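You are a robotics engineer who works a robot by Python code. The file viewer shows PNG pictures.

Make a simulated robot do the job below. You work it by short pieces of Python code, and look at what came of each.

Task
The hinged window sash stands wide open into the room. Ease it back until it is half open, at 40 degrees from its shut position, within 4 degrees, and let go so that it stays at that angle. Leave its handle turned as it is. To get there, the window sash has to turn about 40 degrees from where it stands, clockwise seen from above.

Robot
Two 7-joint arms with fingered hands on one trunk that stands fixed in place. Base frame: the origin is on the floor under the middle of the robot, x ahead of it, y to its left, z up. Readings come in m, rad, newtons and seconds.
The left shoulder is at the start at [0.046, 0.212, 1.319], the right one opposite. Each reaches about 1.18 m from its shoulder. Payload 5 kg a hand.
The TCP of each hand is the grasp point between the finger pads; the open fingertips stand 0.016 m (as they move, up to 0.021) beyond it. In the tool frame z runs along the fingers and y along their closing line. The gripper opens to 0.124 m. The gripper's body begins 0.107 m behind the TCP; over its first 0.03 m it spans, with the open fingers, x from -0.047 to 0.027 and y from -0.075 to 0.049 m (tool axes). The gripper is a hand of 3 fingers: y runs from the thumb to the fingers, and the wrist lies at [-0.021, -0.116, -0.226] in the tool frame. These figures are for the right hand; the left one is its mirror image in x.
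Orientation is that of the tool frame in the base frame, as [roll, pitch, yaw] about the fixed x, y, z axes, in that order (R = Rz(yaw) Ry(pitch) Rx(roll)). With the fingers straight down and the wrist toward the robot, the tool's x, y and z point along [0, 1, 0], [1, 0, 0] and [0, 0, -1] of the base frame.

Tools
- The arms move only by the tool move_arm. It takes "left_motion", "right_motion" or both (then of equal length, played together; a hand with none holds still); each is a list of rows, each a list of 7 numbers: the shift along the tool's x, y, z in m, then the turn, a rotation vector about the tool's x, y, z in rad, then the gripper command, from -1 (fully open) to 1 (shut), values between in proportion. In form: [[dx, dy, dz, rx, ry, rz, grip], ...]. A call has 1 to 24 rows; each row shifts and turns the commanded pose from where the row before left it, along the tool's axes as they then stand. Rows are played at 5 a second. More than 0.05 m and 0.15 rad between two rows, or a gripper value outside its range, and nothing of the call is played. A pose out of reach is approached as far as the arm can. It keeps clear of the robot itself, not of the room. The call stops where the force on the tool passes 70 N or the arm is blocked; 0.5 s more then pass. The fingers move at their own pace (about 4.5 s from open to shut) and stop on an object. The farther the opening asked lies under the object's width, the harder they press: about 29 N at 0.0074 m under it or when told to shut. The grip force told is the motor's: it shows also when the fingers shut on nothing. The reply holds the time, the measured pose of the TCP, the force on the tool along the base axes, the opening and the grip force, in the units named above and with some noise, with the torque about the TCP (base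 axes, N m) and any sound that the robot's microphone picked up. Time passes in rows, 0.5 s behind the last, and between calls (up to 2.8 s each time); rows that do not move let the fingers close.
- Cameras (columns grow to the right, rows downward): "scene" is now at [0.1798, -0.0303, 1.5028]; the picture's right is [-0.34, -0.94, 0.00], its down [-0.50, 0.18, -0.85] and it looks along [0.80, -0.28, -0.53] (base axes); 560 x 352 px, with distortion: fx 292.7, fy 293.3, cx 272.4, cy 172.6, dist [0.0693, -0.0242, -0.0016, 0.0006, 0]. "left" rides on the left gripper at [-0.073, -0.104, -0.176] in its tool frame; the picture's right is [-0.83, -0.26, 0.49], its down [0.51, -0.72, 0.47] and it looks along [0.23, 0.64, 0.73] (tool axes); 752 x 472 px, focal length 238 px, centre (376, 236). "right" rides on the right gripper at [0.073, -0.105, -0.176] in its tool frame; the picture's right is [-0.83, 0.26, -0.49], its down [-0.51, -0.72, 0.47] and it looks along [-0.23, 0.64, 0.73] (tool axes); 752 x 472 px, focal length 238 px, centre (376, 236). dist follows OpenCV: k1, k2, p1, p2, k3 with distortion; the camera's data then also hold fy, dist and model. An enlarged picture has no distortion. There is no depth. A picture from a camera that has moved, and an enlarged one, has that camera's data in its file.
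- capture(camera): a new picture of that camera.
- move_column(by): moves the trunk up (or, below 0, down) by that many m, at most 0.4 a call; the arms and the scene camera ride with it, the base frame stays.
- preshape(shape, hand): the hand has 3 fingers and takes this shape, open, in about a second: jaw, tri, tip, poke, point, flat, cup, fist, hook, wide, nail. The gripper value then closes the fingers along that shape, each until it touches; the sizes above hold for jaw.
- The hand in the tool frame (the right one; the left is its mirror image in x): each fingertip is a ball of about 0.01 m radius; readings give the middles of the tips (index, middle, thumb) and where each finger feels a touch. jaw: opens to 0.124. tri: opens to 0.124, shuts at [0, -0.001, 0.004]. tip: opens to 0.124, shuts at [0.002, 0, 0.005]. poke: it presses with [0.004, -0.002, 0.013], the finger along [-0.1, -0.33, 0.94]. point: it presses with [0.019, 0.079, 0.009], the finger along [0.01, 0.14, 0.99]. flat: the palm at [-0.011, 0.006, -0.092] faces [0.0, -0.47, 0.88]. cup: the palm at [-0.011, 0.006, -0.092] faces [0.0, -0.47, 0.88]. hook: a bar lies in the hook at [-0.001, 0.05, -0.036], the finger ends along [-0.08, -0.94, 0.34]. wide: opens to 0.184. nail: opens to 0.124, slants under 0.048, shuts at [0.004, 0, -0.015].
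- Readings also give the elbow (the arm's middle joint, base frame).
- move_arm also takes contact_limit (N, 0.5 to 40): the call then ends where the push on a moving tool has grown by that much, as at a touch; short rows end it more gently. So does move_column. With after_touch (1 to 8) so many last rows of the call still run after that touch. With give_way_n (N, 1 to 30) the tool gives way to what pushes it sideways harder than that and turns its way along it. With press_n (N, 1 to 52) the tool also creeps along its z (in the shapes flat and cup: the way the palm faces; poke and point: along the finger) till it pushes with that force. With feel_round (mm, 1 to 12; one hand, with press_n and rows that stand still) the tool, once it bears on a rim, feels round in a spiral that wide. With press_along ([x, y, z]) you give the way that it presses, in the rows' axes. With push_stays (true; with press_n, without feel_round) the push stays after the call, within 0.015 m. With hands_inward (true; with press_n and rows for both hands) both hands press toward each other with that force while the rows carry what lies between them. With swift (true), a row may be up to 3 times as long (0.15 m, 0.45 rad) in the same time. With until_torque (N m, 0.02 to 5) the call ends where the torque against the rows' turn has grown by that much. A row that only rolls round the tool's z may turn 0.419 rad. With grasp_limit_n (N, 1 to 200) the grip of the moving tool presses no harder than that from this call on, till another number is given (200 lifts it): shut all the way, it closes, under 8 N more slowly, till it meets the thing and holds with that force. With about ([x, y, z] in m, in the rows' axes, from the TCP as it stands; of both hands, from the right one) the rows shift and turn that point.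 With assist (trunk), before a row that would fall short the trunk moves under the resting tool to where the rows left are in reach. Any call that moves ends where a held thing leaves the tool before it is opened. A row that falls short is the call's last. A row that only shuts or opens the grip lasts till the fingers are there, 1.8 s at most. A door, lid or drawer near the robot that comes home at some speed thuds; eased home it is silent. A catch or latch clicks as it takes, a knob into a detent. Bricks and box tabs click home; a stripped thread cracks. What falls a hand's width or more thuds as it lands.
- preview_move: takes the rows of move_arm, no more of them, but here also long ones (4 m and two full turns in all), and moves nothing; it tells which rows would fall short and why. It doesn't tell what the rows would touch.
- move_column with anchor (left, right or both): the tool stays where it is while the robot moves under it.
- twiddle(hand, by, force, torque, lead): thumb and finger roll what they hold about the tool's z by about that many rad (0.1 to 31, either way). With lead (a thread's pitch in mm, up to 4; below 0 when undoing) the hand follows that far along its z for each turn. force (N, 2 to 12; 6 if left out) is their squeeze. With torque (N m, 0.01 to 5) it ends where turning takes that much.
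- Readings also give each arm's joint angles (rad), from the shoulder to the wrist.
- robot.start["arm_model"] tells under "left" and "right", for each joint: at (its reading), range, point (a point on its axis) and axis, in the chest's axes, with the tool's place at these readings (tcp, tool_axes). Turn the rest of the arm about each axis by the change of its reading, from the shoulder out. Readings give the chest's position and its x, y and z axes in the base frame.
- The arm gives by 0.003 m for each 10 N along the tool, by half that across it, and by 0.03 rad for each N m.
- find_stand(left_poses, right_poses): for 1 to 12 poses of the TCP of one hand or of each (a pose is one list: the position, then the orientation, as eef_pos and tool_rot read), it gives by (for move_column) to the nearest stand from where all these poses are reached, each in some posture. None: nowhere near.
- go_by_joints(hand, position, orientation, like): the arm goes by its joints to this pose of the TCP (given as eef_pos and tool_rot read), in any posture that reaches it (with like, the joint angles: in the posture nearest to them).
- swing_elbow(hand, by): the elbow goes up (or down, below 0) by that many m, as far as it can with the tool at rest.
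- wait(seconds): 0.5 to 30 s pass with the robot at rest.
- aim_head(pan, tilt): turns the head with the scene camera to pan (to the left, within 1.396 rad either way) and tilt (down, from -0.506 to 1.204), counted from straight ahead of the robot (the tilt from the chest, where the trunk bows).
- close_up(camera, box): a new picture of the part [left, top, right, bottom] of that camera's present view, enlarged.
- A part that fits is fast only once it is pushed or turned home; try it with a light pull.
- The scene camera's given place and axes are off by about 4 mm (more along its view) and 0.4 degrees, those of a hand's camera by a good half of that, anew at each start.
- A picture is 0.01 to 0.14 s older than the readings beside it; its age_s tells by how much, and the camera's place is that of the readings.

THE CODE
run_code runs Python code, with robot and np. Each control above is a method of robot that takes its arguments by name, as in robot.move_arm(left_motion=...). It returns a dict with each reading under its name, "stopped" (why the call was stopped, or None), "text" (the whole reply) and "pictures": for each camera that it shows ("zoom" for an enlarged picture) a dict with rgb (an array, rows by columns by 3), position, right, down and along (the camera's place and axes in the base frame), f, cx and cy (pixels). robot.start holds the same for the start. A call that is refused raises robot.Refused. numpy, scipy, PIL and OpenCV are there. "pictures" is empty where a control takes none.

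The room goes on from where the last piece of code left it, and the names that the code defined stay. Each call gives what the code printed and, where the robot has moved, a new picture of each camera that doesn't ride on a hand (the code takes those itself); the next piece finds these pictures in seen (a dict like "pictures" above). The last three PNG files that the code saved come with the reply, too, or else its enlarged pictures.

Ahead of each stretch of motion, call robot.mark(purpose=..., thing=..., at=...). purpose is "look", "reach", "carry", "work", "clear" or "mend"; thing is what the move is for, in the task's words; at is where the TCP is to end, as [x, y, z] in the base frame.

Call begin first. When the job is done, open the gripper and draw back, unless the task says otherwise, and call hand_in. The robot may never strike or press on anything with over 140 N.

Request:
begin()

```text
The code runs in /workdir/runs/start0.
clock: 0.0
left_eef_pos: [0.6746, 0.1307, 1.5315]
left_tool_rot: [-3.142, 0.002, 1.571]
left_ft_force: [0.1, -0.6, 1.1]
left_ft_torque: [-0.03, 0.0, -0.01]
left_finger_gap: 0.1237
left_grasp_force: 0.0
left_shape: jaw
left_fingertips: [[-0.0085, 0.071, 0.0041], [0.0161, 0.0709, 0.0051], [0.0006, -0.0713, 0.0021]]
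left_joint angles: [2.248, 0.625, -1.058, 1.653, 1.347, -1.916, 0.929]
left_elbow: [0.4193, 0.4658, 1.4761]
right_eef_pos: [0.5115, -0.3174, 1.5874]
right_tool_rot: [3.14, -0.001, 1.571]
right_ft_force: [0.0, -0.4, 0.2]
right_ft_torque: [-0.01, 0.02, -0.03]
right_finger_gap: 0.1238
right_grasp_force: 0.0
right_shape: jaw
right_fingertips: [[0.0085, 0.0703, 0.004], [-0.0156, 0.0722, 0.0049], [-0.0006, -0.0719, 0.0019]]
right_joint angles: [0.415, 2.288, 0.593, 1.836, -1.011, 1.346, -2.539]
right_elbow: [0.0458, -0.5578, 1.6545]
trunk travel left (down, up): [-0.505, 0.058]
chest position: [0.0281, 0.0001, 1.3252]
chest axes: [[0.9472, 0.0, -0.3206], [0.0, 1.0, 0.0], [0.3206, 0.0, 0.9472]]
head pan, tilt: [-0.342, 0.557]
at 0 s; pictures: scene
```

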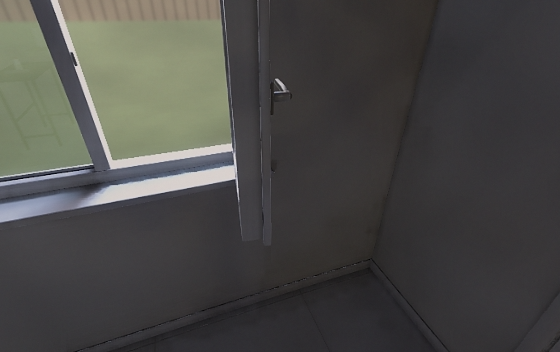

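```python
from PIL import Image
import cv2, json
print(robot.start.keys())
def show(p, name, scale=2, gamma=0.6):
    im = p['rgb'].astype(np.float32)/255
    im = (im**gamma*255).astype(np.uint8)
    im = cv2.resize(im, None, fx=scale, fy=scale, interpolation=cv2.INTER_CUBIC)
    Image.fromarray(im).save(name)
P={}
for c in ['scene','left','right']:
    r = robot.capture(camera=c)
    p = r['pictures'][c]
    P[c]=p
    print(c, {k:v for k,v in p.items() if k!='rgb'})
    show(p, c+'0.png')
print(robot.start['arm_model'])
```

```text
dict_keys(['stopped', 'text', 'clock', 'left_eef_pos', 'left_tool_rot', 'left_ft_force', 'left_ft_torque', 'left_finger_gap', 'left_grasp_force', 'left_shape', 'left_fingertips', 'left_joint angles', 'left_elbow', 'right_eef_pos', 'right_tool_rot', 'right_ft_force', 'right_ft_torque', 'right_finger_gap', 'right_grasp_force', 'right_shape', 'right_fingertips', 'right_joint angles', 'right_elbow', 'trunk travel left (down, up)', 'chest position', 'chest axes', 'head pan, tilt', 'pictures', 'arm_model'])
scene {'position': array([ 0.1798, -0.0303,  1.5028]), 'right': array([-0.335 , -0.9422,  0.    ]), 'down': array([-0.498 ,  0.177 , -0.8489]), 'along': array([ 0.7999, -0.2844, -0.5285]), 'f': 292.7, 'cx': 272.4, 'cy': 172.6, 'fy': 293.3, 'dist': array([ 0.0693, -0.0242, -0.0016,  0.0006,  0.    ]), 'model': 'radial', 'age_s': 0.048}
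left {'position': array([0.5683, 0.059 , 1.7063]), 'right': array([-0.2601, -0.8312, -0.4914]), 'down': array([-0.7228,  0.505 , -0.4718]), 'along': array([ 0.6403,  0.2325, -0.7321]), 'f': 238.5, 'cx': 376.0, 'cy': 236.0, 'age_s': 0.035}
right {'position': array([ 0.4053, -0.2442,  1.7639]), 'right': array([ 0.2617, -0.8306,  0.4917]), 'down': array([-0.722 , -0.5066, -0.4713]), 'along': array([ 0.6405, -0.2317, -0.7322]), 'f': 238.5, 'cx': 376.0, 'cy': 236.0, 'age_s': 0.051}
{'left': {'at': [2.24816, 0.62535, -1.05837, 1.65318, 1.34809, -1.91707, 0.92817], 'range': [[-1.15192, 2.96706], [-0.40143, 2.56563], [-2.56563, 2.56563], [0.03491, 2.51327], [-2.86234, 2.86234], [-2.00713, 2.00713], [-3.00197, 3.00197]], 'point': [[0.02, 0.1279, 0.0], [0.02, 0.2117, 0.0], [0.1106, 0.2957, 0.0729], [0.3254, 0.4664, 0.2683], [0.3537, 0.379, 0.3815], [0.3651, 0.1531, 0.579], [0.4105, 0.153, 0.5479]], 'axis': [[0.0, -1.0, 0.0], [-0.6267, 0.0, 0.7792], [-0.6317, -0.5854, -0.5081], [0.7699, -0.3975, -0.4992], [-0.038, 0.7523, -0.6577], [-0.4512, -0.6002, -0.6605], [-0.8258, 0.0002, 0.564]], 'slides': [False, False, False, False, False, False, False], 'tcp': [0.547, 0.1316, 0.4024], 'tool_axes': [[-0.0005, 1.0, -0.001], [0.9474, 0.0008, 0.3201], [0.3201, -0.0008, -0.9474]]}, 'right': {'at': [0.41521, 2.28795, 0.59324, 1.83521, -1.01107, 1.34513, -2.53998], 'range': [[-1.15192, 2.96706], [-0.40143, 2.56563], [-2.56563, 2.56563], [0.03491, 2.51327], [-2.86234, 2.86234], [-2.00713, 2.00713], [-3.00197, 3.00197]], 'point': [[0.02, -0.128, 0.0], [0.02, -0.2117, 0.0], [-0.0181, -0.3199, 0.0863], [-0.0858, -0.5591, 0.3136], [0.0007, -0.5038, 0.4172], [0.1921, -0.3382, 0.5787], [0.2375, -0.3382, 0.5477]], 'axis': [[0.0, -1.0, 0.0], [-0.915, 0.0, -0.4035], [-0.2652, -0.7537, 0.6014], [-0.7636, 0.545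, 0.3462], [0.6375, 0.5517, 0.5378], [-0.3189, 0.8244, -0.4676], [0.8262, 0.0, -0.5634]], 'slides': [False, False, False, False, False, False, False], 'tcp': [0.3741, -0.3168, 0.4022], 'tool_axes': [[0.0, 1.0, 0.0001], [0.9472, 0.0, 0.3207], [0.3207, 0.0001, -0.9472]]}}
at 0 s; pictures: scene0.png, left0.png, right0.png
```

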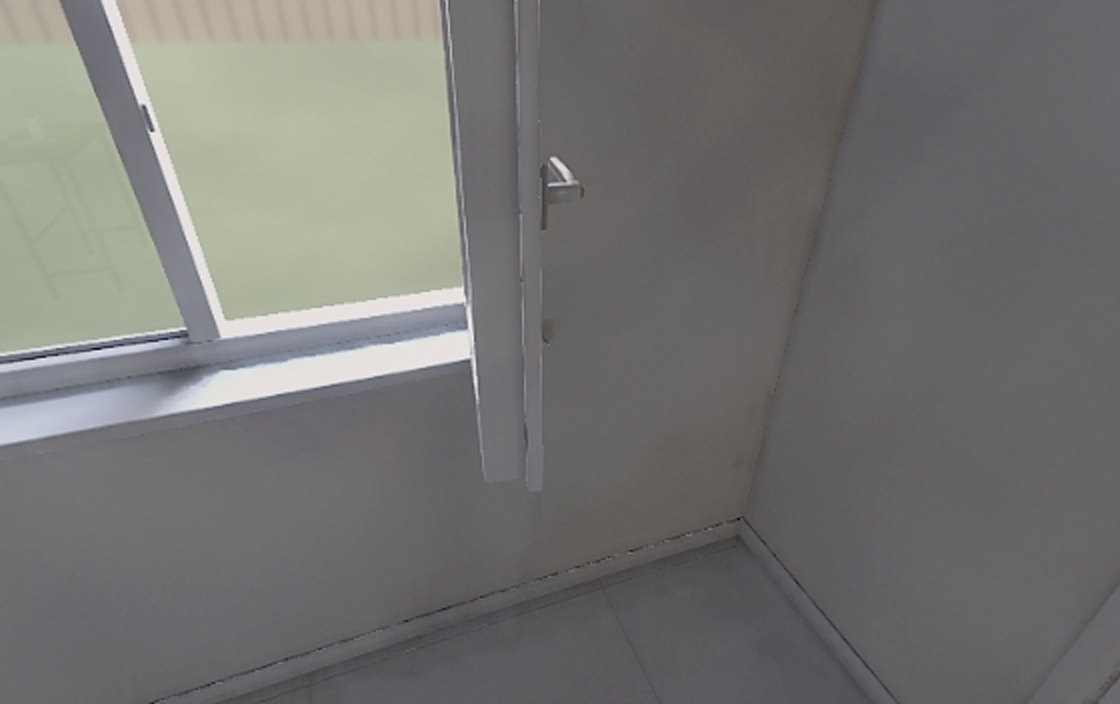

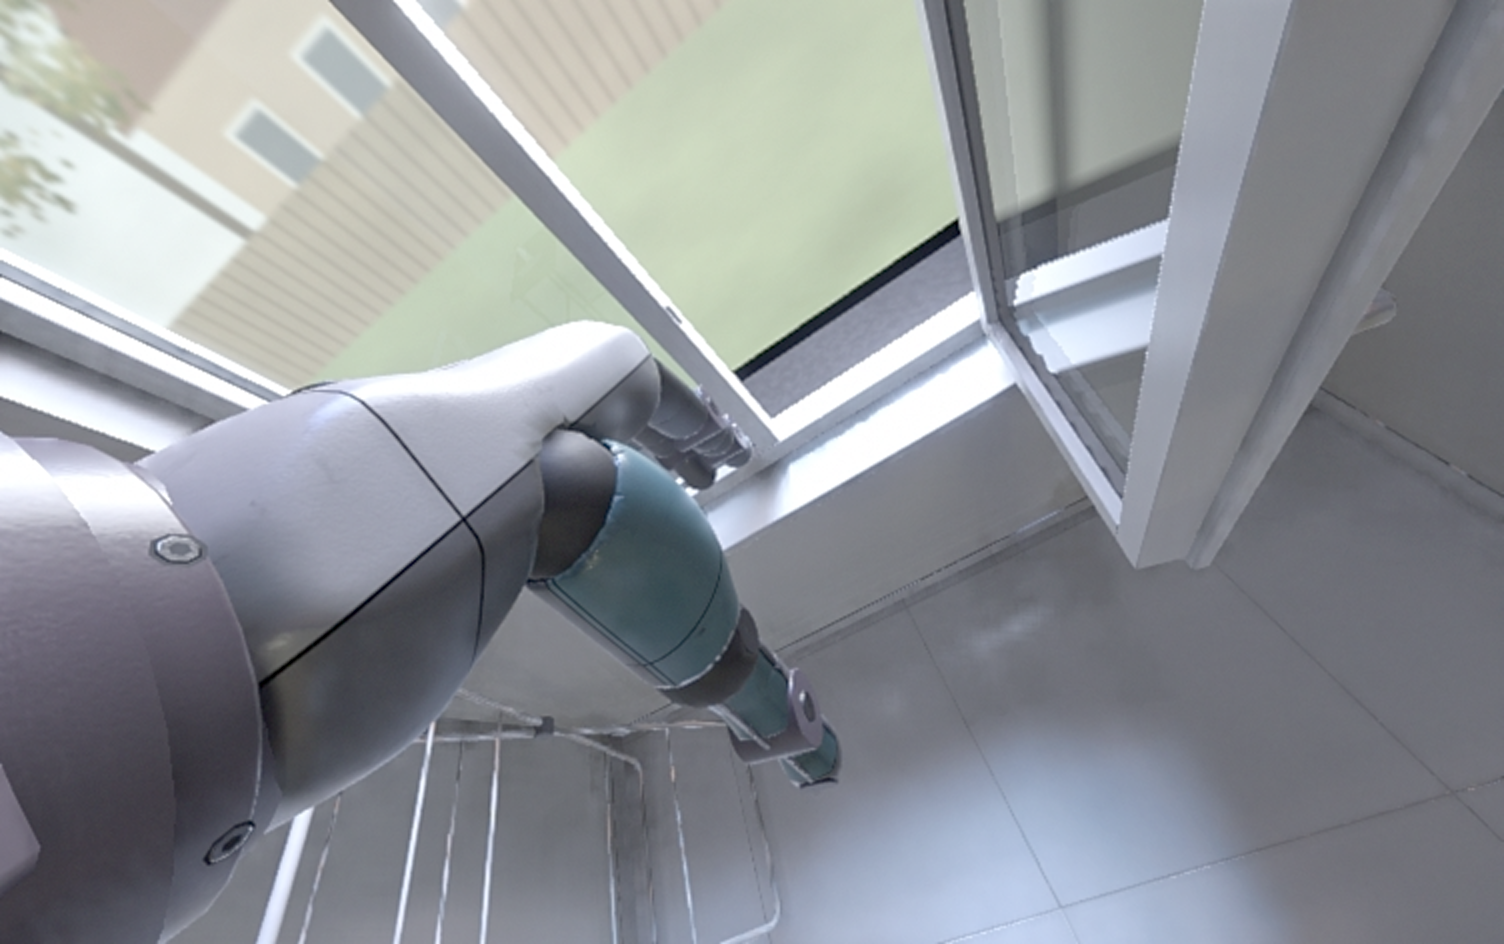

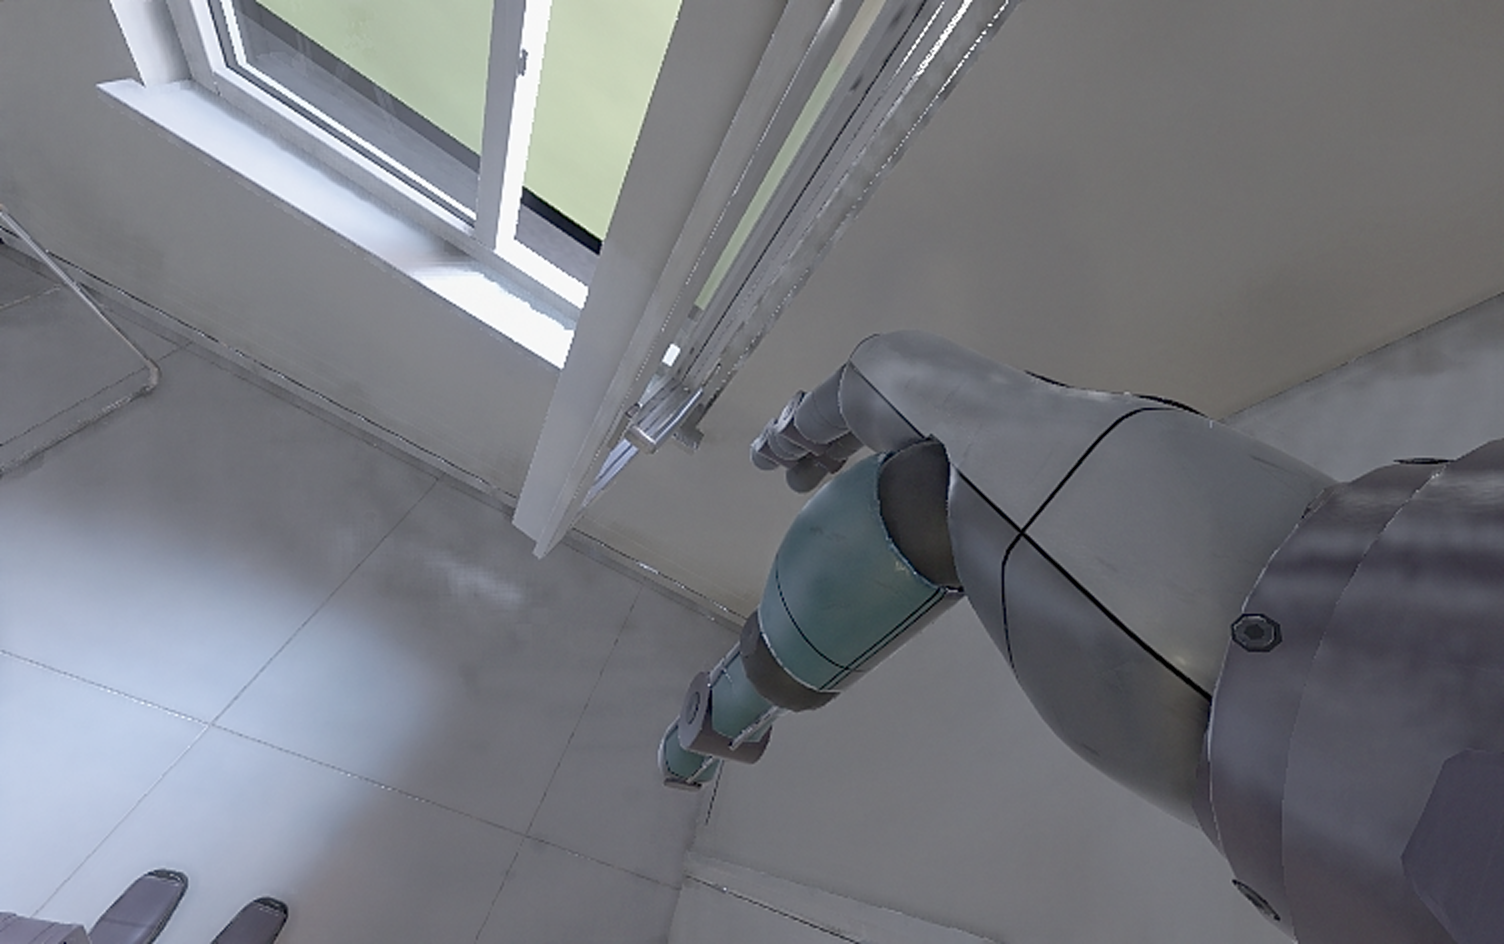

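```python
Z={}
def zoom(cam, box, name, gamma=0.6, scale=None):
    r = robot.close_up(camera=cam, box=box)
    p = r['pictures']['zoom']
    Z[name]=p
    print(name, p['rgb'].shape, {k:v for k,v in p.items() if k!='rgb'})
    show(p, name+'.png', scale=scale or 1, gamma=gamma)
    return p
zoom('scene',[215,140,315,260],'s_low')
zoom('left',[470,120,710,300],'l_low')
zoom('right',[230,150,390,290],'r_low')
```

```text
s_low (350, 560, 3) {'position': array([ 0.1798, -0.0303,  1.5028]), 'right': array([-0.335 , -0.9422,  0.    ]), 'down': array([-0.498 ,  0.177 , -0.8489]), 'along': array([ 0.7999, -0.2844, -0.5285]), 'f': 858.7, 'cx': 301.6, 'cy': 95.3, 'age_s': 0.048}
l_low (472, 752, 3) {'position': array([0.5683, 0.059 , 1.7063]), 'right': array([-0.2601, -0.8312, -0.4914]), 'down': array([-0.7228,  0.505 , -0.4718]), 'along': array([ 0.6403,  0.2325, -0.7321]), 'f': 625.5, 'cx': -185.2, 'cy': 304.2, 'age_s': 0.035}
r_low (472, 752, 3) {'position': array([ 0.4053, -0.2442,  1.7639]), 'right': array([ 0.2617, -0.8306,  0.4917]), 'down': array([-0.722 , -0.5066, -0.4713]), 'along': array([ 0.6405, -0.2317, -0.7322]), 'f': 804.2, 'cx': 598.5, 'cy': 289.9, 'age_s': 0.051}
at 0 s; pictures: s_low.png, l_low.png, r_low.png
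```

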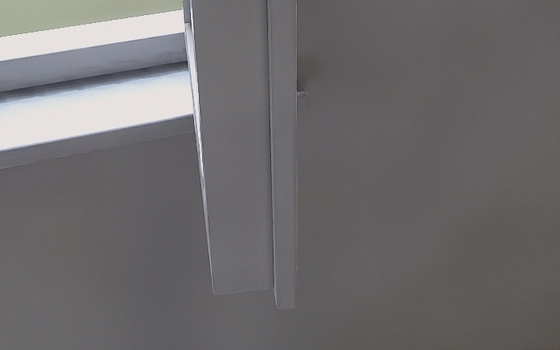

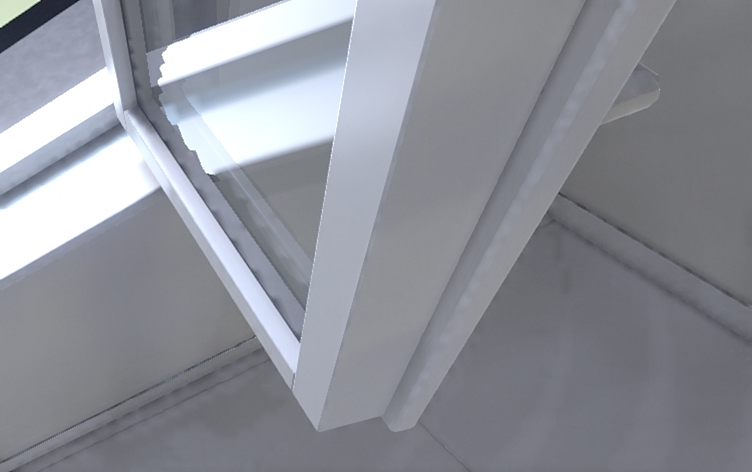

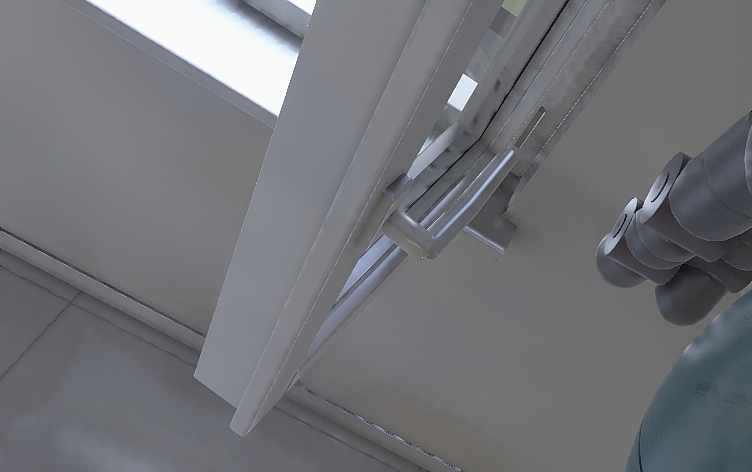

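```python
def ray(p,u,v):
    if 'dist' in p:
        K=np.array([[p['f'],0,p['cx']],[0,p['fy'],p['cy']],[0,0,1]])
        x,y=cv2.undistortPoints(np.array([[[u,v]]],float),K,np.array(p['dist']))[0,0]
    else:
        x=(u-p['cx'])/p['f']; y=(v-p['cy'])/p.get('fy',p['f'])
    d=x*p['right']+y*p['down']+p['along']
    return np.array(p['position']), d/np.linalg.norm(d)
def tri(*rs):
    A=np.zeros((3,3));b=np.zeros(3)
    for o,d in rs:
        M=np.eye(3)-np.outer(d,d);A+=M;b+=M@o
    X=np.linalg.solve(A,b)
    return X,[round(float(np.linalg.norm(np.cross(X-o,d))),4) for o,d in rs]
def proj(p,X):
    d=np.array(X)-p['position']; 
    c=np.array([d@p['right'],d@p['down'],d@p['along']])
    if 'dist' in p:
        K=np.array([[p['f'],0,p['cx']],[0,p['fy'],p['cy']],[0,0,1]])
        return cv2.projectPoints(c[None],np.zeros(3),np.zeros(3),K,np.array(p['dist']))[0][0,0]
    return np.array([p['cx']+p['f']*c[0]/c[2],p['cy']+p['f']*c[1]/c[2]])
def onz(r,z):
    o,d=r; return o+d*(z-o[2])/d[2]
np.set_printoptions(precision=4,suppress=True)
print('outer corner',tri(ray(Z['s_low'],213,294),ray(Z['l_low'],318,431),ray(Z['r_low'],194,376)))
print('lip corner',tri(ray(Z['s_low'],294,308),ray(Z['l_low'],413,428),ray(Z['r_low'],244,436)))
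print('mullion', tri(ray(P['scene'],221/2,338/2),ray(P['left'],778/2,441/2),ray(P['right'],496/2,250/2)))
print('striker', tri(ray(P['scene'],147/2,118/2),ray(P['left'],674/2,314/2),ray(P['right'],522/2,61/2)))
print('handle', tri(ray(P['scene'],580/2,190/2),ray(P['left'],1390/2,308/2),ray(P['right'],650/2,443/2)))
zoom('scene',[0,130,240,240],'s_sill')
zoom('right',[30,0,320,200],'r_sill')
zoom('left',[330,120,600,290],'l_sill')
```

```text
outer corner (array([ 0.7462, -0.1445,  0.9395]), [0.0053, 0.0056, 0.007])
lip corner (array([ 0.7193, -0.2143,  0.9242]), [0.0054, 0.0057, 0.007])
mullion (array([1.293 , 0.228 , 0.9263]), [0.0084, 0.0043, 0.0125])
striker (array([1.2952, 0.2221, 1.3155]), [0.008, 0.0045, 0.0106])
handle (array([ 0.7384, -0.2635,  1.3234]), [0.008, 0.0052, 0.0099])
s_sill (350, 560, 3) {'position': array([ 0.1798, -0.0303,  1.5028]), 'right': array([-0.335 , -0.9422,  0.    ]), 'down': array([-0.498 ,  0.177 , -0.8489]), 'along': array([ 0.7999, -0.2844, -0.5285]), 'f': 712.4, 'cx': 638.4, 'cy': 144.9, 'age_s': 0.048}
r_sill (472, 752, 3) {'position': array([ 0.4053, -0.2442,  1.7639]), 'right': array([ 0.2617, -0.8306,  0.4917]), 'down': array([-0.722 , -0.5066, -0.4713]), 'along': array([ 0.6405, -0.2317, -0.7322]), 'f': 562.9, 'cx': 850.4, 'cy': 557.0, 'age_s': 0.051}
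l_sill (472, 752, 3) {'position': array([0.5683, 0.059 , 1.7063]), 'right': array([-0.2601, -0.8312, -0.4914]), 'down': array([-0.7228,  0.505 , -0.4718]), 'along': array([ 0.6403,  0.2325, -0.7321]), 'f': 662.3, 'cx': 128.9, 'cy': 322.1, 'age_s': 0.035}
at 0 s; pictures: s_sill.png, r_sill.png, l_sill.png
```

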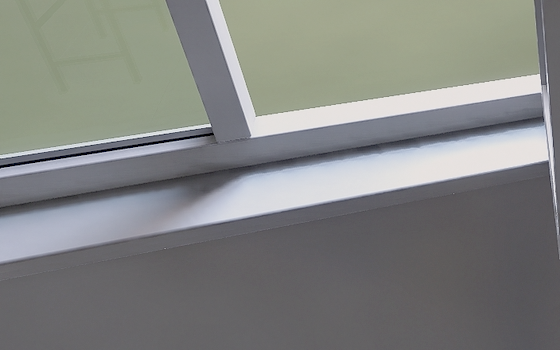

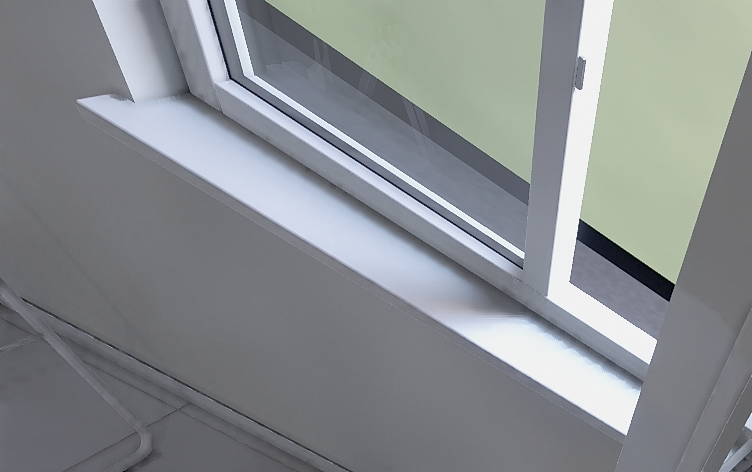

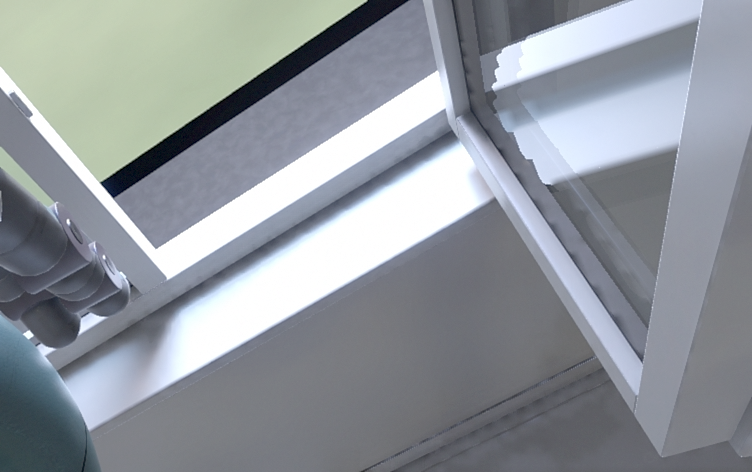

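```python
def hdir(p,a,b,z):
    A=onz(ray(p,*a),z);B=onz(ray(p,*b),z);d=B-A
    return A,B,np.degrees(np.arctan2(d[1],d[0]))
print('mullion', tri(ray(Z['s_sill'],250,137),ray(Z['l_sill'],167,279),ray(Z['r_sill'],547,295)))
print('sill s',hdir(Z['s_sill'],(547,161),(0,263),0.88))
print('sill r',hdir(Z['r_sill'],(627,435),(78,101),0.88))
print('sill l',hdir(Z['l_sill'],(494,198),(92,430),0.88))
print('frame s',hdir(Z['s_sill'],(541,92),(250,137),0.926))
print('frame r',hdir(Z['r_sill'],(650,364),(216,84),0.926))
print('frame l',hdir(Z['l_sill'],(444,109),(167,279),0.926))
print('sash l',hdir(Z['l_low'],(124,128),(318,431),0.9395))
print('sash l',hdir(Z['l_sill'],(456,137),(663,456),0.9395))
zoom('scene',[255,65,311,125],'s_h')
zoom('right',[295,175,365,240],'r_h')
zoom('scene',[245,145,301,185],'s_hinge')
```

```text
mullion (array([1.2866, 0.2264, 0.9302]), [0.0083, 0.006, 0.0131])
sill s (array([ 1.1255, -0.2117,  0.88  ]), array([1.1268, 0.5181, 0.88  ]), np.float64(89.90043457650238))
sill r (array([ 1.1477, -0.0217,  0.88  ]), array([1.1523, 0.8926, 0.88  ]), np.float64(89.71622926293136))
sill l (array([ 1.1396, -0.2304,  0.88  ]), array([1.1361, 0.4407, 0.88  ]), np.float64(90.30339226398985))
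frame s (array([ 1.2736, -0.2394,  0.926 ]), array([1.2777, 0.2223, 0.926 ]), np.float64(89.49021814744592))
frame r (array([1.2985, 0.0229, 0.926 ]), array([1.3015, 0.8193, 0.926 ]), np.float64(89.78678391496435))
frame l (array([ 1.2863, -0.2529,  0.926 ]), array([1.2873, 0.2214, 0.926 ]), np.float64(89.87876328840761))
sash l (array([ 1.2197, -0.233 ,  0.9395]), array([ 0.7467, -0.1503,  0.9395]), np.float64(170.08410017090915))
sash l (array([ 1.2177, -0.2313,  0.9395]), array([ 0.7465, -0.1514,  0.9395]), np.float64(170.3662385086569))
s_h (350, 560, 3) {'position': array([ 0.1798, -0.0303,  1.5028]), 'right': array([-0.335 , -0.9422,  0.    ]), 'down': array([-0.498 ,  0.177 , -0.8489]), 'along': array([ 0.7999, -0.2844, -0.5285]), 'f': 1737.3, 'cx': 217.4, 'cy': 630.7, 'age_s': 0.048}
r_h (472, 752, 3) {'position': array([ 0.4053, -0.2442,  1.7639]), 'right': array([ 0.2617, -0.8306,  0.4917]), 'down': array([-0.722 , -0.5066, -0.4713]), 'along': array([ 0.6405, -0.2317, -0.7322]), 'f': 1732.1, 'cx': 710.0, 'cy': 443.0, 'age_s': 0.051}
s_hinge (350, 560, 3) {'position': array([ 0.1798, -0.0303,  1.5028]), 'right': array([-0.335 , -0.9422,  0.    ]), 'down': array([-0.498 ,  0.177 , -0.8489]), 'along': array([ 0.7999, -0.2844, -0.5285]), 'f': 2567.4, 'cx': 274.6, 'cy': 241.2, 'age_s': 0.048}
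at 0 s; pictures: s_h.png, r_h.png, s_hinge.png
```

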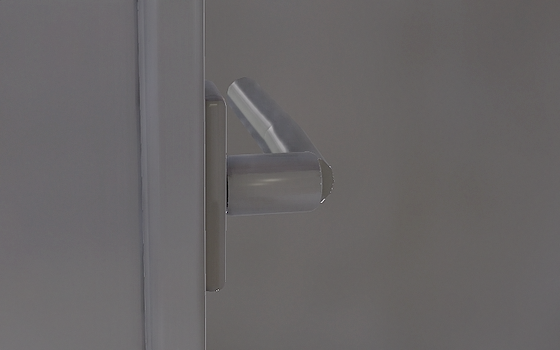

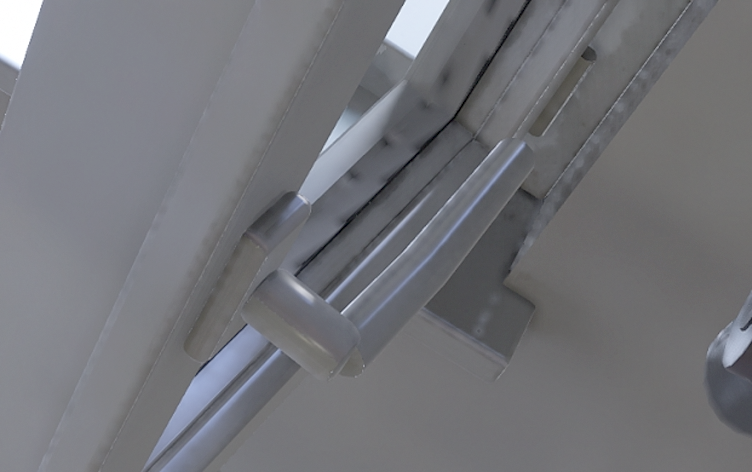

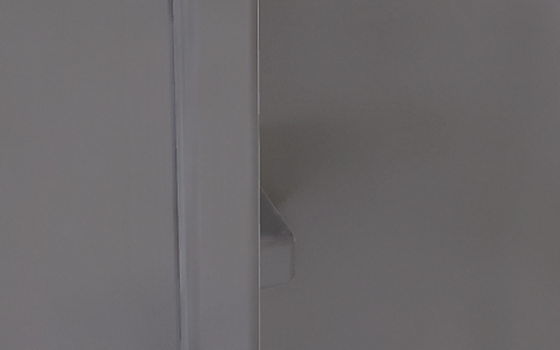

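```python
from scipy.optimize import least_squares
from scipy.spatial.transform import Rotation as Rot, Slerp
def adj(p,c):
    q=dict(p);R=Rot.from_rotvec(c[3:6]).as_matrix()
    q['position']=np.array(p['position'])+c[:3]
    for k in('right','down','along'):q[k]=R@p[k]
    return q
obs={
'outer':[(0,Z['s_low'],213,294),(1,Z['l_low'],318,431),(2,Z['r_low'],194,376)],
'lip':[(0,Z['s_low'],294,308),(1,Z['l_low'],413,428),(2,Z['r_low'],245,436)],
'mull':[(0,Z['s_sill'],250,137),(1,Z['l_sill'],167,279),(2,Z['r_sill'],547,295)],
'mull2':[(0,Z['s_sill'],217,142),(1,Z['l_sill'],141,294),(2,Z['r_sill'],522,280)],
'strk':[(0,P['scene'],73.3,58.8),(1,Z['l_sill'],21,104),(2,Z['r_sill'],580,73)],
'htip':[(0,Z['s_h'],239,86),(2,Z['r_h'],517,148)],
'hhub':[(0,Z['s_h'],330,181),(2,Z['r_h'],350,360),(1,Z['l_low'],657,87)],
'sillR':[(0,Z['s_hinge'],294,240),(2,Z['r_h'],506,366)],
}
names=list(obs)
X0=[tri(*[ray(p,u,v) for _,p,u,v in obs[n]])[0] for n in names]
# lines: vertical, and along wall
vert=[(1,Z['l_low'],(318,431),(436,0)),(2,Z['r_low'],(194,376),(316,0)),(2,Z['r_sill'],(547,295),(585,0)),(0,Z['s_low'],(294,308),(296.5,0)),(0,Z['s_sill'],(217,142),(166,0))]
wall=[(0,Z['s_sill'],(547,161),(0,263)),(2,Z['r_sill'],(627,435),(78,101)),(1,Z['l_sill'],(494,198),(92,430)),(2,Z['r_sill'],(650,364),(216,84)),(1,Z['l_sill'],(444,109),(167,279))]
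def res(x):
    C=x[:18].reshape(3,6);X=x[19:].reshape(-1,3);r=[]
    for i,s in enumerate([1,.6,.6]):
        r+=list(C[i,:3]/(0.004*s))+list(C[i,3:]/(0.007*s))
    for n,Xi in zip(names,X):
        for i,p,u,v in obs[n]:
            r+=list((proj(adj(p,C[i]),Xi)-[u,v])/p['f']/0.0025)
    for L,dv in((vert,[0,0,1]),(wall,[np.sin(x[18]),np.cos(x[18]),0])):
        for i,p,a,b in L:
            q=adj(p,C[i]);n=np.cross(ray(q,*a)[1],ray(q,*b)[1]);n/=np.linalg.norm(n)
            r.append(n@dv/0.005)
    return np.array(r)
s=least_squares(res,np.r_[np.zeros(19),np.ravel(X0)])
C=s.x[:18].reshape(3,6);print(C,np.degrees(s.x[18]),s.cost)
XX=dict(zip(names,s.x[19:].reshape(-1,3)))
for n in names:print(n,XX[n])
print(hdir(adj(Z['l_low'],C[1]),(124,128),(318,431),XX['outer'][2]))
def onplane(r,P0,n):
    o,d=r;return o+d*((P0-o)@n)/(d@n)
th=np.radians(80.2);n0=np.array([np.cos(th),np.sin(th),0]);u0=np.array([-np.sin(th),np.cos(th),0])
rh=adj(Z['r_h'],C[2])
for uv in[(590,55),(537,130)]:
    for xh in (1.25,1.26,1.27): print('hinge',onplane(ray(rh,*uv),np.array([xh,0,0]),np.array([1,0,0.])))
for uv in[(405,0),(320,155),(245,235),(300,195)]:
    Q=onplane(ray(rh,*uv),XX['lip'],n0);print(uv,Q,(Q-XX['lip'])@u0)
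print('room corner',onz(ray(adj(P['scene'],C[0]),369,268),0))
zoom('right',[320,0,520,140],'r_up')
```

```text
[[-0.0003  0.0007  0.0052 -0.0045 -0.0057  0.0018]
 [ 0.0004  0.001  -0.0006  0.0025 -0.0024  0.001 ]
 [-0.0003 -0.0012 -0.0013 -0.0058  0.0025 -0.0016]] -0.05988575544027048 9.433779732385679
outer [ 0.7478 -0.146   0.9421]
lip [ 0.7208 -0.2162  0.9267]
mull [1.2829 0.2236 0.9363]
mull2 [1.2838 0.2715 0.9354]
strk [1.2873 0.2191 1.3203]
htip [ 0.8573 -0.2805  1.326 ]
hhub [ 0.7378 -0.2683  1.3237]
sillR [ 1.1333 -0.3782  0.886 ]
(array([ 1.2203, -0.2285,  0.9421]), array([ 0.7484, -0.1463,  0.9421]), np.float64(170.11479933180377))
hinge [ 1.25   -0.3165  1.0473]
hinge [ 1.26   -0.3174  1.0388]
hinge [ 1.27   -0.3182  1.0303]
hinge [ 1.25   -0.3165  0.9691]
hinge [ 1.26   -0.3173  0.9597]
hinge [ 1.27   -0.3182  0.9504]
(405, 0) [ 0.7812 -0.2267  1.4236] -0.06128924664774607
(320, 155) [ 0.7836 -0.2271  1.3479] -0.06365502469173813
(245, 235) [ 0.749  -0.2211  1.3374] -0.02857426460732544
(300, 195) [ 0.7866 -0.2276  1.3231] -0.06678188442647483
room corner [ 1.1954 -1.0471  0.    ]
r_up (472, 752, 3) {'position': array([ 0.4053, -0.2442,  1.7639]), 'right': array([ 0.2617, -0.8306,  0.4917]), 'down': array([-0.722 , -0.5066, -0.4713]), 'along': array([ 0.6405, -0.2317, -0.7322]), 'f': 804.2, 'cx': 227.7, 'cy': 795.7, 'age_s': 0.051}
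at 0 s; pictures: r_up.png
```

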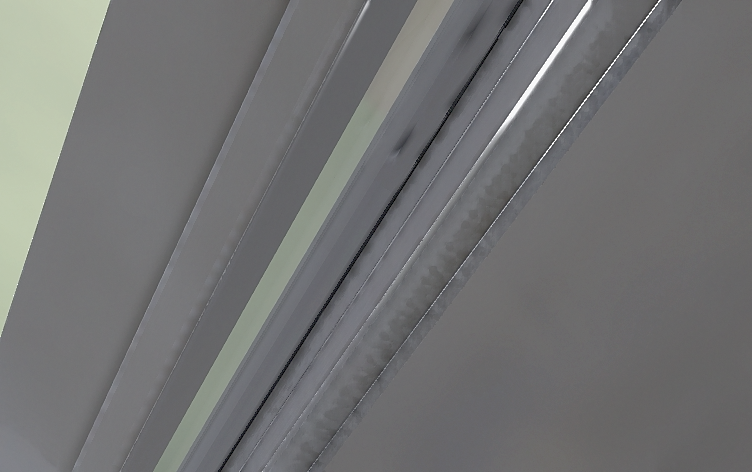

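```python
H=np.array([1.262,-0.317,0]);TH0=80.1
def nu(t):
    t=np.radians(t);return np.array([np.cos(t),np.sin(t),0]),np.array([-np.sin(t),np.cos(t),0])
n0,u0=nu(TH0)
off=(XX['lip']-H)@n0;Rl=(XX['lip']-H)@u0;print(off,Rl)
Rc=Rl-0.032;ZP=1.46
def pose(t,gap=0):
    n,u=nu(t)
    p=H+Rc*u+(off-0.015-gap)*n+[0,0,ZP]
    return p,np.column_stack([[0,0,1],-u,n])
def rows_from(p0,R0,poses,grips):
    rows=[]
    for (p,R),g in zip(poses,grips):
        rows.append([float(v) for v in np.r_[R0.T@(p-p0),Rot.from_matrix(R0.T@R).as_rotvec(),g]]);p0,R0=p,R
    return rows
def cur(r,h='right'):
    return np.array(r[h+'_eef_pos']),Rot.from_euler('xyz',r[h+'_tool_rot']).as_matrix()
p0,R0=cur(robot.start)
p1,R1=pose(TH0,0.025)
N=22
ss=np.linspace(0,1,N+1)[1:];ss=ss*ss*(3-2*ss)
sl=Slerp([0,1],Rot.from_matrix([R0,R1]))
pc=p1-0.06*n0+[-0.03,0,0.01]
poses=[((1-s)**2*p0+2*s*(1-s)*pc+s*s*p1,sl(s).as_matrix()) for s in ss]
rowsA=rows_from(p0,R0,poses,[0.9]*N)
print(np.linalg.norm(np.array(rowsA)[:,:3],axis=1).max(),np.linalg.norm(np.array(rowsA)[:,3:6],axis=1).max())
print(robot.preview_move(right_motion=rowsA)['text'])
allp=poses[2::3]+[poses[-1]]+[pose(t) for t in np.linspace(80,40,9)]+[pose(40,0.15)]
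print(robot.preview_move(right_motion=rows_from(p0,R0,allp,[0.9]*len(allp)))['text'])
print(p1,pose(40)[0])
```

```text
0.006224720600764007 0.5504251130745381
0.021630889956950155 0.10723536775274854
every row is in reach
right fingertips at the last pose, as now bent (base frame): [[0.816, -0.269, 1.468], [0.817, -0.268, 1.443], [0.674, -0.246, 1.459]]
right hand would fall short: row 16, 17, 18 (row 16: joint 2, 7 at its end (1 is at the shoulder); short by 0.018 m and 0.035 rad; another posture of the arm reaches the last pose; with assist the robot looks for a place from which the rows are in reach)
right fingertips at the last pose, as now bent (base frame): [[0.855, -0.073, 1.468], [0.856, -0.073, 1.443], [0.762, 0.035, 1.459]]
[ 0.7455 -0.2611  1.46  ] [0.922  0.0745 1.46  ]
at 0 s; pictures: scene
```

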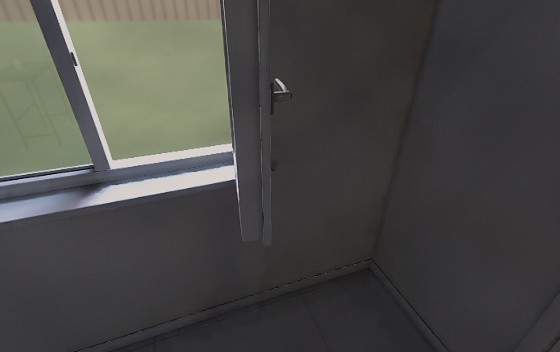

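```python
def ori(yaw,pitch,roll):
    # z toward yaw, pitched down by pitch; roll about z from the handshake attitude
    n,u=nu(yaw)
    R=np.column_stack([[0,0,1],-u,n])
    return R@Rot.from_rotvec([0,-np.radians(pitch),0]).as_matrix()@Rot.from_rotvec([0,0,np.radians(roll)]).as_matrix()
print(ori(80,20,0))
def plan(y0,y1,pitch,roll):
    R1=ori(y0,pitch,roll);sl=Slerp([0,1],Rot.from_matrix([R0,R1]))
    A=[((1-s)**2*p0+2*s*(1-s)*pc+s*s*p1,sl(s).as_matrix()) for s in np.linspace(0,1,9)[1:]]
    B=[(pose(80-40*s)[0],ori(y0+(y1-y0)*s,pitch,roll)) for s in np.linspace(0,1,9)]
    Cc=[(pose(40,0.18)[0],ori(y1,pitch,roll))]
    return A+B+Cc
for a in [(70,55,0,0),(70,55,15,0),(80,40,15,0),(80,40,0,30),(80,40,0,-30),(75,50,15,30),(75,50,15,-30),(60,60,15,0)]:
    ap=plan(*a)
    print(a,robot.preview_move(right_motion=rows_from(p0,R0,ap,[0.9]*len(ap)))['text'].split('\n')[0])
```

```text
[[ 0.0594  0.9848  0.1632]
 [ 0.3368 -0.1736  0.9254]
 [ 0.9397  0.     -0.342 ]]
(70, 55, 0, 0) right hand would fall short: row 17 (row 17: joint 2, 7 at its end (1 is at the shoulder); short by 0.034 m and 0.017 rad; another posture of the arm reaches the last pose; with assist the robot looks for a place from which the rows are in reach)
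(70, 55, 15, 0) right hand would fall short: row 17 (row 17: joint 2 at its end (1 is at the shoulder); short by 0.034 m and 0.017 rad; another posture of the arm reaches the last pose; with assist the robot looks for a place from which the rows are in reach)
(80, 40, 15, 0) right hand would fall short: row 16, 17, 18 (row 16: joint 2 at its end (1 is at the shoulder); short by 0.015 m and 0.035 rad; another posture of the arm reaches the last pose; with assist the robot looks for a place from which the rows are in reach)
(80, 40, 0, 30) right hand would fall short: row 16, 17, 18 (row 16: joint 2, 7 at its end (1 is at the shoulder); short by 0.012 m and 0.017 rad; another posture of the arm reaches the last pose; with assist the robot looks for a place from which the rows are in reach)
(80, 40, 0, -30) right hand would fall short: row 7, 8, 9, 10, 16, 17, 18 (row 7: joint 1, 7 at its end (1 is at the shoulder); short by 0.006 m and 0.07 rad; another posture of the arm reaches the last pose; with assist the robot looks for a place from which the rows are in reach)
(75, 50, 15, 30) right hand would fall short: row 16, 17, 18 (row 16: joint 2 at its end (1 is at the shoulder); short by 0.018 m and 0.017 rad; another posture of the arm reaches the last pose; with assist the robot looks for a place from which the rows are in reach)
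(75, 50, 15, -30) right hand would fall short: row 16, 17, 18 (row 16: joint 2, 7 at its end (1 is at the shoulder); short by 0.035 m and 0.052 rad; another posture of the arm reaches the last pose; with assist the robot looks for a place from which the rows are in reach)
(60, 60, 15, 0) right hand would fall short: row 17 (row 17: joint 2 at its end (1 is at the shoulder); short by 0.026 m and 0.0 rad; another posture of the arm reaches the last pose; with assist the robot looks for a place from which the rows are in reach)
at 0 s; pictures: scene
```

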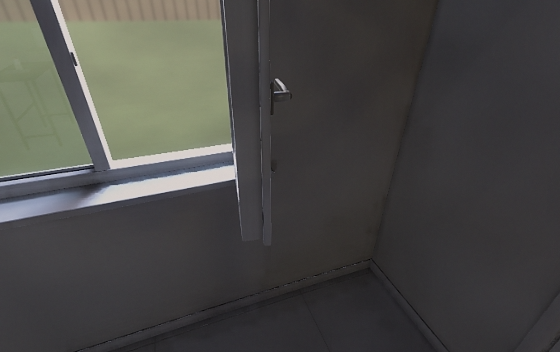

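```python
AM=robot.start['arm_model']
cp=np.array(robot.start['chest position']);cR=np.array(robot.start['chest axes']).T
def fk(q,h='right',full=False):
    m=AM[h];R=np.eye(3);t=np.zeros(3);pts=[]
    for i in range(7):
        a=np.array(m['axis'][i]);a/=np.linalg.norm(a);pt=np.array(m['point'][i])
        pts.append(cp+cR@(R@pt+t))
        Ri=Rot.from_rotvec(a*(q[i]-m['at'][i])).as_matrix()
        t=R@(pt-Ri@pt)+t;R=R@Ri
    p=cp+cR@(R@np.array(m['tcp'])+t);Rt=cR@R@np.array(m['tool_axes']).T
    return (p,Rt,pts) if full else (p,Rt)
q0=np.array(robot.start['right_joint angles'])
print(fk(q0,full=True))
def ik(p,R,qi,h='right',w=0.003,mar=0.05):
    rg=np.array(AM[h]['range']);lo=rg[:,0]+mar;hi=rg[:,1]-mar
    def f(q):
        a,b=fk(q,h);return np.r_[a-p,0.3*Rot.from_matrix(b@R.T).as_rotvec(),w*(q-qi)]
    s=least_squares(f,np.clip(qi,lo+1e-4,hi-1e-4),bounds=(lo,hi))
    return s.x,np.linalg.norm(s.fun[:6])
for zz in (1.42,1.5,1.58):
  for a in [(55,0,0),(70,0,0),(70,15,0),(70,15,30),(60,0,60),(70,0,60),(60,0,90),(70,0,90)]:
    pe=pose(38)[0].copy();pe[2]=zz
    q,e=ik(pe,ori(*a),np.array([-0.5,2.5,0.3,1.2,-1.0,0.8,-2.5]))
    print(zz,a,round(e,4),q.round(2),fk(q,full=True)[2][3].round(2))
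```

```text
(array([ 0.5112, -0.3167,  1.5857]), array([[ 0.0008,  1.    , -0.0015],
       [ 1.    , -0.0008, -0.0002],
       [-0.0002, -0.0015, -1.    ]]), [array([ 0.047 , -0.1279,  1.3188]), array([ 0.047 , -0.2116,  1.3188]), array([ 0.0386, -0.3198,  1.4128]), array([ 0.0474, -0.559 ,  1.6498]), array([ 0.1626, -0.5036,  1.72  ]), array([ 0.3957, -0.3379,  1.8114]), array([ 0.4287, -0.3379,  1.7674])])
1.42 (55, 0, 0) 0.0629 [-1.01  2.52  1.39  1.71  0.03 -0.68 -2.95] [ 0.45 -0.46  1.41]
1.42 (70, 0, 0) 0.0419 [-1.04  2.52  1.42  1.6  -0.01 -0.37 -2.95] [ 0.45 -0.46  1.4 ]
1.42 (70, 15, 0) 0.044 [-1.06  2.52  1.57  1.59 -2.36  0.49 -0.77] [ 0.45 -0.46  1.39]
1.42 (70, 15, 30) 0.0645 [-1.    2.52  1.57  1.57 -1.89  0.68 -0.71] [ 0.44 -0.46  1.42]
1.42 (60, 0, 60) 0.0618 [-1.    2.52  1.57  1.58 -1.74  0.66 -0.2 ] [ 0.44 -0.46  1.42]
1.42 (70, 0, 60) 0.0603 [-1.01  2.52  1.57  1.51 -1.46  0.63 -0.55] [ 0.44 -0.46  1.41]
1.42 (60, 0, 90) 0.0742 [-0.99  2.52  1.57  1.49 -1.2   0.72 -0.22] [ 0.44 -0.46  1.42]
1.42 (70, 0, 90) 0.0823 [-1.    2.52  1.57  1.43 -1.    0.77 -0.5 ] [ 0.44 -0.46  1.42]
1.5 (55, 0, 0) 0.0632 [-1.01  2.52  1.57  1.68 -2.81  0.69 -0.18] [ 0.45 -0.46  1.41]
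1.5 (70, 0, 0) 0.0539 [-0.91  2.52  1.37  1.59  0.09 -0.34 -2.95] [ 0.43 -0.46  1.45]
1.5 (70, 15, 0) 0.0558 [-0.96  2.52  1.57  1.56 -2.19  0.5  -0.87] [ 0.44 -0.46  1.43]
1.5 (70, 15, 30) 0.0787 [-0.9   2.52  1.57  1.54 -1.77  0.71 -0.76] [ 0.43 -0.46  1.46]
1.5 (60, 0, 60) 0.0757 [-0.91  2.52  1.57  1.55 -1.63  0.69 -0.25] [ 0.43 -0.46  1.45]
1.5 (70, 0, 60) 0.0748 [-0.92  2.52  1.57  1.49 -1.37  0.67 -0.57] [ 0.43 -0.46  1.45]
1.5 (60, 0, 90) 0.0896 [-0.9   2.52  1.57  1.46 -1.13  0.76 -0.23] [ 0.43 -0.46  1.46]
1.5 (70, 0, 90) 0.0977 [-0.91  2.52  1.57  1.41 -0.95  0.81 -0.48] [ 0.43 -0.46  1.45]
1.58 (55, 0, 0) 0.0754 [-0.91  2.52  1.57  1.64 -2.66  0.66 -0.26] [ 0.43 -0.46  1.45]
1.58 (70, 0, 0) 0.0597 [-0.92  2.52  1.57  1.55 -2.44  0.39 -0.48] [ 0.43 -0.46  1.45]
1.58 (70, 15, 0) 0.0728 [-0.86  2.52  1.57  1.52 -2.04  0.52 -0.96] [ 0.43 -0.46  1.47]
1.58 (70, 15, 30) 0.0977 [-0.81  2.52  1.57  1.5  -1.67  0.73 -0.81] [ 0.42 -0.46  1.49]
1.58 (60, 0, 60) 0.0944 [-0.82  2.52  1.57  1.51 -1.53  0.72 -0.3 ] [ 0.42 -0.46  1.49]
1.58 (70, 0, 60) 0.0941 [-0.83  2.52  1.57  1.45 -1.3   0.7  -0.59] [ 0.42 -0.46  1.48]
1.58 (60, 0, 90) 0.1096 [-0.81  2.52  1.57  1.43 -1.07  0.79 -0.23] [ 0.42 -0.46  1.49]
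1.58 (70, 0, 90) 0.1176 [-0.83  2.52  1.57  1.38 -0.9   0.84 -0.46] [ 0.42 -0.46  1.48]
at 0 s; pictures: none, as the robot has not moved
```

```python
ll=adj(Z['l_low'],C[1])
for uv in [(294,390),(300,340),(356,0),(436,0)]:
    Q=onplane(ray(ll,*uv),XX['outer'],n0);print(uv,Q,(Q-H)@u0,(Q-H)@n0)
UG,NG,ZG=0.515,0.043,1.45
def gpose(t,back=0,flip=True,z=ZG):
    n,u=nu(t);p=H+(UG+back)*u+NG*n+[0,0,z]
    return p,(np.column_stack([[0,0,1],-n,-u]) if flip else np.column_stack([[0,0,-1],n,-u]))
pl0,Rl0=cur(robot.start,'left');ql0=np.array(robot.start['left_joint angles'])
for flip,z in((True,1.45),(False,1.42),(False,1.2)):
    pe,Re=gpose(TH0,0.09,flip,z);sl=Slerp([0,1],Rot.from_matrix([Rl0,Re]))
    pc=pe+0.07*u0
    A=[((1-s)**2*pl0+2*s*(1-s)*pc+s*s*pe,sl(s).as_matrix()) for s in np.linspace(0,1,9)[1:]]
    A+=[gpose(t,0,flip,z) for t in np.linspace(80,38,8)]+[gpose(40,0.1,flip,z)]
    print(flip,z,robot.preview_move(left_motion=rows_from(pl0,Rl0,A,[-1]*len(A)))['text'].split('\n')[0])
    q=ql0
    for i,(p,R) in enumerate(A):
        q,e=ik(p,R,q,'left')
        if i in(3,7,8,11,15,16):print(i,round(e,4),q.round(2),fk(q,'left',True)[2][3].round(2),fk(q,'left',True)[2][5].round(2))
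```

```text
(294, 390) [ 0.7908 -0.1535  0.9507] 0.49231628987152026 0.0800596996956422
(300, 340) [ 0.7942 -0.1541  1.0635] 0.48886858706354475 0.0800596996956422
(356, 0) [ 0.7948 -0.1542  1.4332] 0.48822072501780706 0.08005969969564224
(436, 0) [ 0.7508 -0.1465  1.4607] 0.5328539954640735 0.08005969969564221
True 1.45 every row is in reach
3 0.0 [ 2.27  0.43 -1.3   2.08  0.82 -1.57  0.62] [0.46 0.38 1.49] [ 0.42 -0.05  1.59]
7 0.0 [ 2.25  0.53 -1.58  2.14  0.33 -0.78  0.03] [0.45 0.42 1.47] [ 0.47 -0.02  1.47]
8 0.0 [ 2.22  0.48 -1.61  1.92  0.32 -0.61 -0.01] [0.47 0.4  1.46] [ 0.56 -0.03  1.47]
11 0.0 [ 2.31  0.74 -1.82  1.72  0.34  0.19 -0.03] [0.4  0.51 1.46] [0.68 0.17 1.47]
15 0.0001 [ 2.14  0.39 -1.87  0.49  0.27  1.48  0.1 ] [0.49 0.36 1.42] [0.93 0.36 1.47]
16 0.0001 [ 2.24  0.73 -1.89  1.01  0.24  1.27  0.06] [0.41 0.5  1.44] [0.84 0.43 1.47]
False 1.42 left hand would fall short: row 7, 8, 9, 10 (row 7: joint 6, 7 at its end (1 is at the shoulder); short by 0.019 m and 0.244 rad; another posture of the arm reaches the last pose; with assist the robot looks for a place from which the rows are in reach)
3 0.0 [ 2.1   0.39 -1.2   2.14  0.71 -1.96  2.24] [0.49 0.36 1.42] [ 0.41 -0.05  1.55]
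7 0.0001 [ 1.31 -0.25 -0.93  1.88 -0.98 -1.96  2.21] [0.44 0.07 1.08] [ 0.43 -0.25  1.4 ]
8 0.0 [ 1.35 -0.26 -0.86  1.66 -0.91 -1.81  2.33] [0.45 0.06 1.1 ] [ 0.52 -0.26  1.4 ]
11 0.0 [ 1.26  0.06 -0.62  1.92 -0.45 -1.45  2.21] [0.45 0.22 1.06] [ 0.57 -0.03  1.4 ]
15 0.0 [ 1.36  0.4  -0.45  1.56  0.41 -0.8   1.89] [0.45 0.38 1.12] [0.75 0.22 1.4 ]
16 0.0 [ 1.23  0.54 -0.36  1.8   0.45 -0.9   1.93] [0.4  0.45 1.09] [0.67 0.28 1.4 ]
False 1.2 left hand would fall short: row 6, 7, 8, 9, 10 (row 6: joint 6, 7 at its end (1 is at the shoulder); short by 0.022 m and 0.157 rad; another posture of the arm reaches the last pose; with assist the robot looks for a place from which the rows are in reach)
3 0.0 [ 1.82  0.41 -1.33  2.27  0.4  -1.96  2.31] [0.5  0.37 1.29] [ 0.41 -0.05  1.39]
7 0.0 [ 1.11 -0.05 -1.19  1.84 -0.97 -1.96  2.6 ] [0.39 0.15 0.99] [ 0.43 -0.25  1.18]
8 0.0 [ 1.17 -0.09 -1.12  1.63 -0.89 -1.81  2.69] [0.41 0.14 1.02] [ 0.52 -0.26  1.18]
11 0.0 [ 1.14  0.33 -0.98  1.89 -0.55 -1.37  2.71] [0.4  0.34 1.02] [ 0.57 -0.03  1.18]
15 0.0 [ 1.31  0.65 -0.96  1.52 -0.1  -0.46  2.72] [0.39 0.48 1.11] [0.75 0.22 1.18]
16 0.0 [ 1.19  0.84 -0.9   1.77 -0.11 -0.54  2.78] [0.32 0.55 1.11] [0.67 0.28 1.18]
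at 0 s; pictures: scene
```

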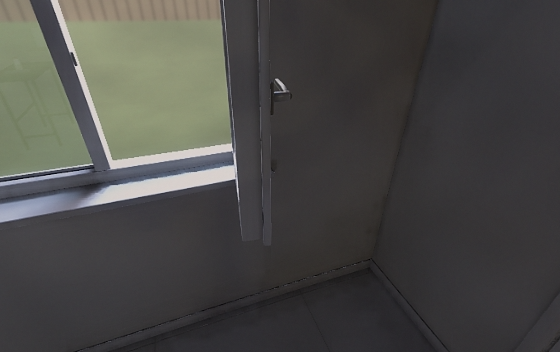

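```python
UG=0.520
pe,Re=gpose(TH0,0.07);sl=Slerp([0,1],Rot.from_matrix([Rl0,Re]))
c1=pl0+np.array([-0.03,-0.10,-0.04]);c2=pe+0.11*u0
N=24;ss=np.linspace(0,1,N+1)[1:];ss=ss*ss*(3-2*ss)
A=[((1-s)**3*pl0+3*s*(1-s)**2*c1+3*s*s*(1-s)*c2+s**3*pe,sl(s).as_matrix()) for s in ss]
rowsA=rows_from(pl0,Rl0,A,[-1]*N)
print(np.linalg.norm(np.array(rowsA)[:,:3],axis=1).max(),np.linalg.norm(np.array(rowsA)[:,3:6],axis=1).max())
box=np.array([[x,y,z] for x in(-.031,.037) for y in np.linspace(-.083,.091,8) for z in np.linspace(-.159,.015,8)])
rb=p0+(box*[-1,1,1])@R0.T
for (p,R) in A[1::2]:
    Q=p+box@R.T;uu=(Q-H)@u0;nn=(Q-H)@n0
    d=np.hypot(np.maximum(uu-0.551,0),np.maximum(np.maximum(nn-0.08,0.006-nn),0))
    print(p.round(3),round(d.min(),3),round(np.linalg.norm(Q[:,None]-rb[None],axis=2).min(),3))
print(robot.preview_move(left_motion=rowsA)['text'])
```

```text
0.02474107123083444 0.13704233647147707
[0.673 0.125 1.529] 0.232 0.379
[0.667 0.107 1.523] 0.199 0.354
[0.659 0.079 1.513] 0.151 0.307
[0.648 0.04  1.501] 0.112 0.237
[ 0.637 -0.005  1.488] 0.074 0.167
[ 0.63  -0.052  1.476] 0.051 0.11
[ 0.628 -0.095  1.465] 0.04 0.071
[ 0.635 -0.129  1.458] 0.043 0.066
[ 0.649 -0.153  1.453] 0.046 0.06
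[ 0.667 -0.166  1.451] 0.039 0.077
[ 0.682 -0.172  1.45 ] 0.029 0.089
[ 0.688 -0.173  1.45 ] 0.024 0.093
every row is in reach
left fingertips at the last pose, as now bent (base frame): [[0.68, -0.243, 1.441], [0.681, -0.243, 1.466], [0.703, -0.102, 1.45]]
at 0 s; pictures: scene
```

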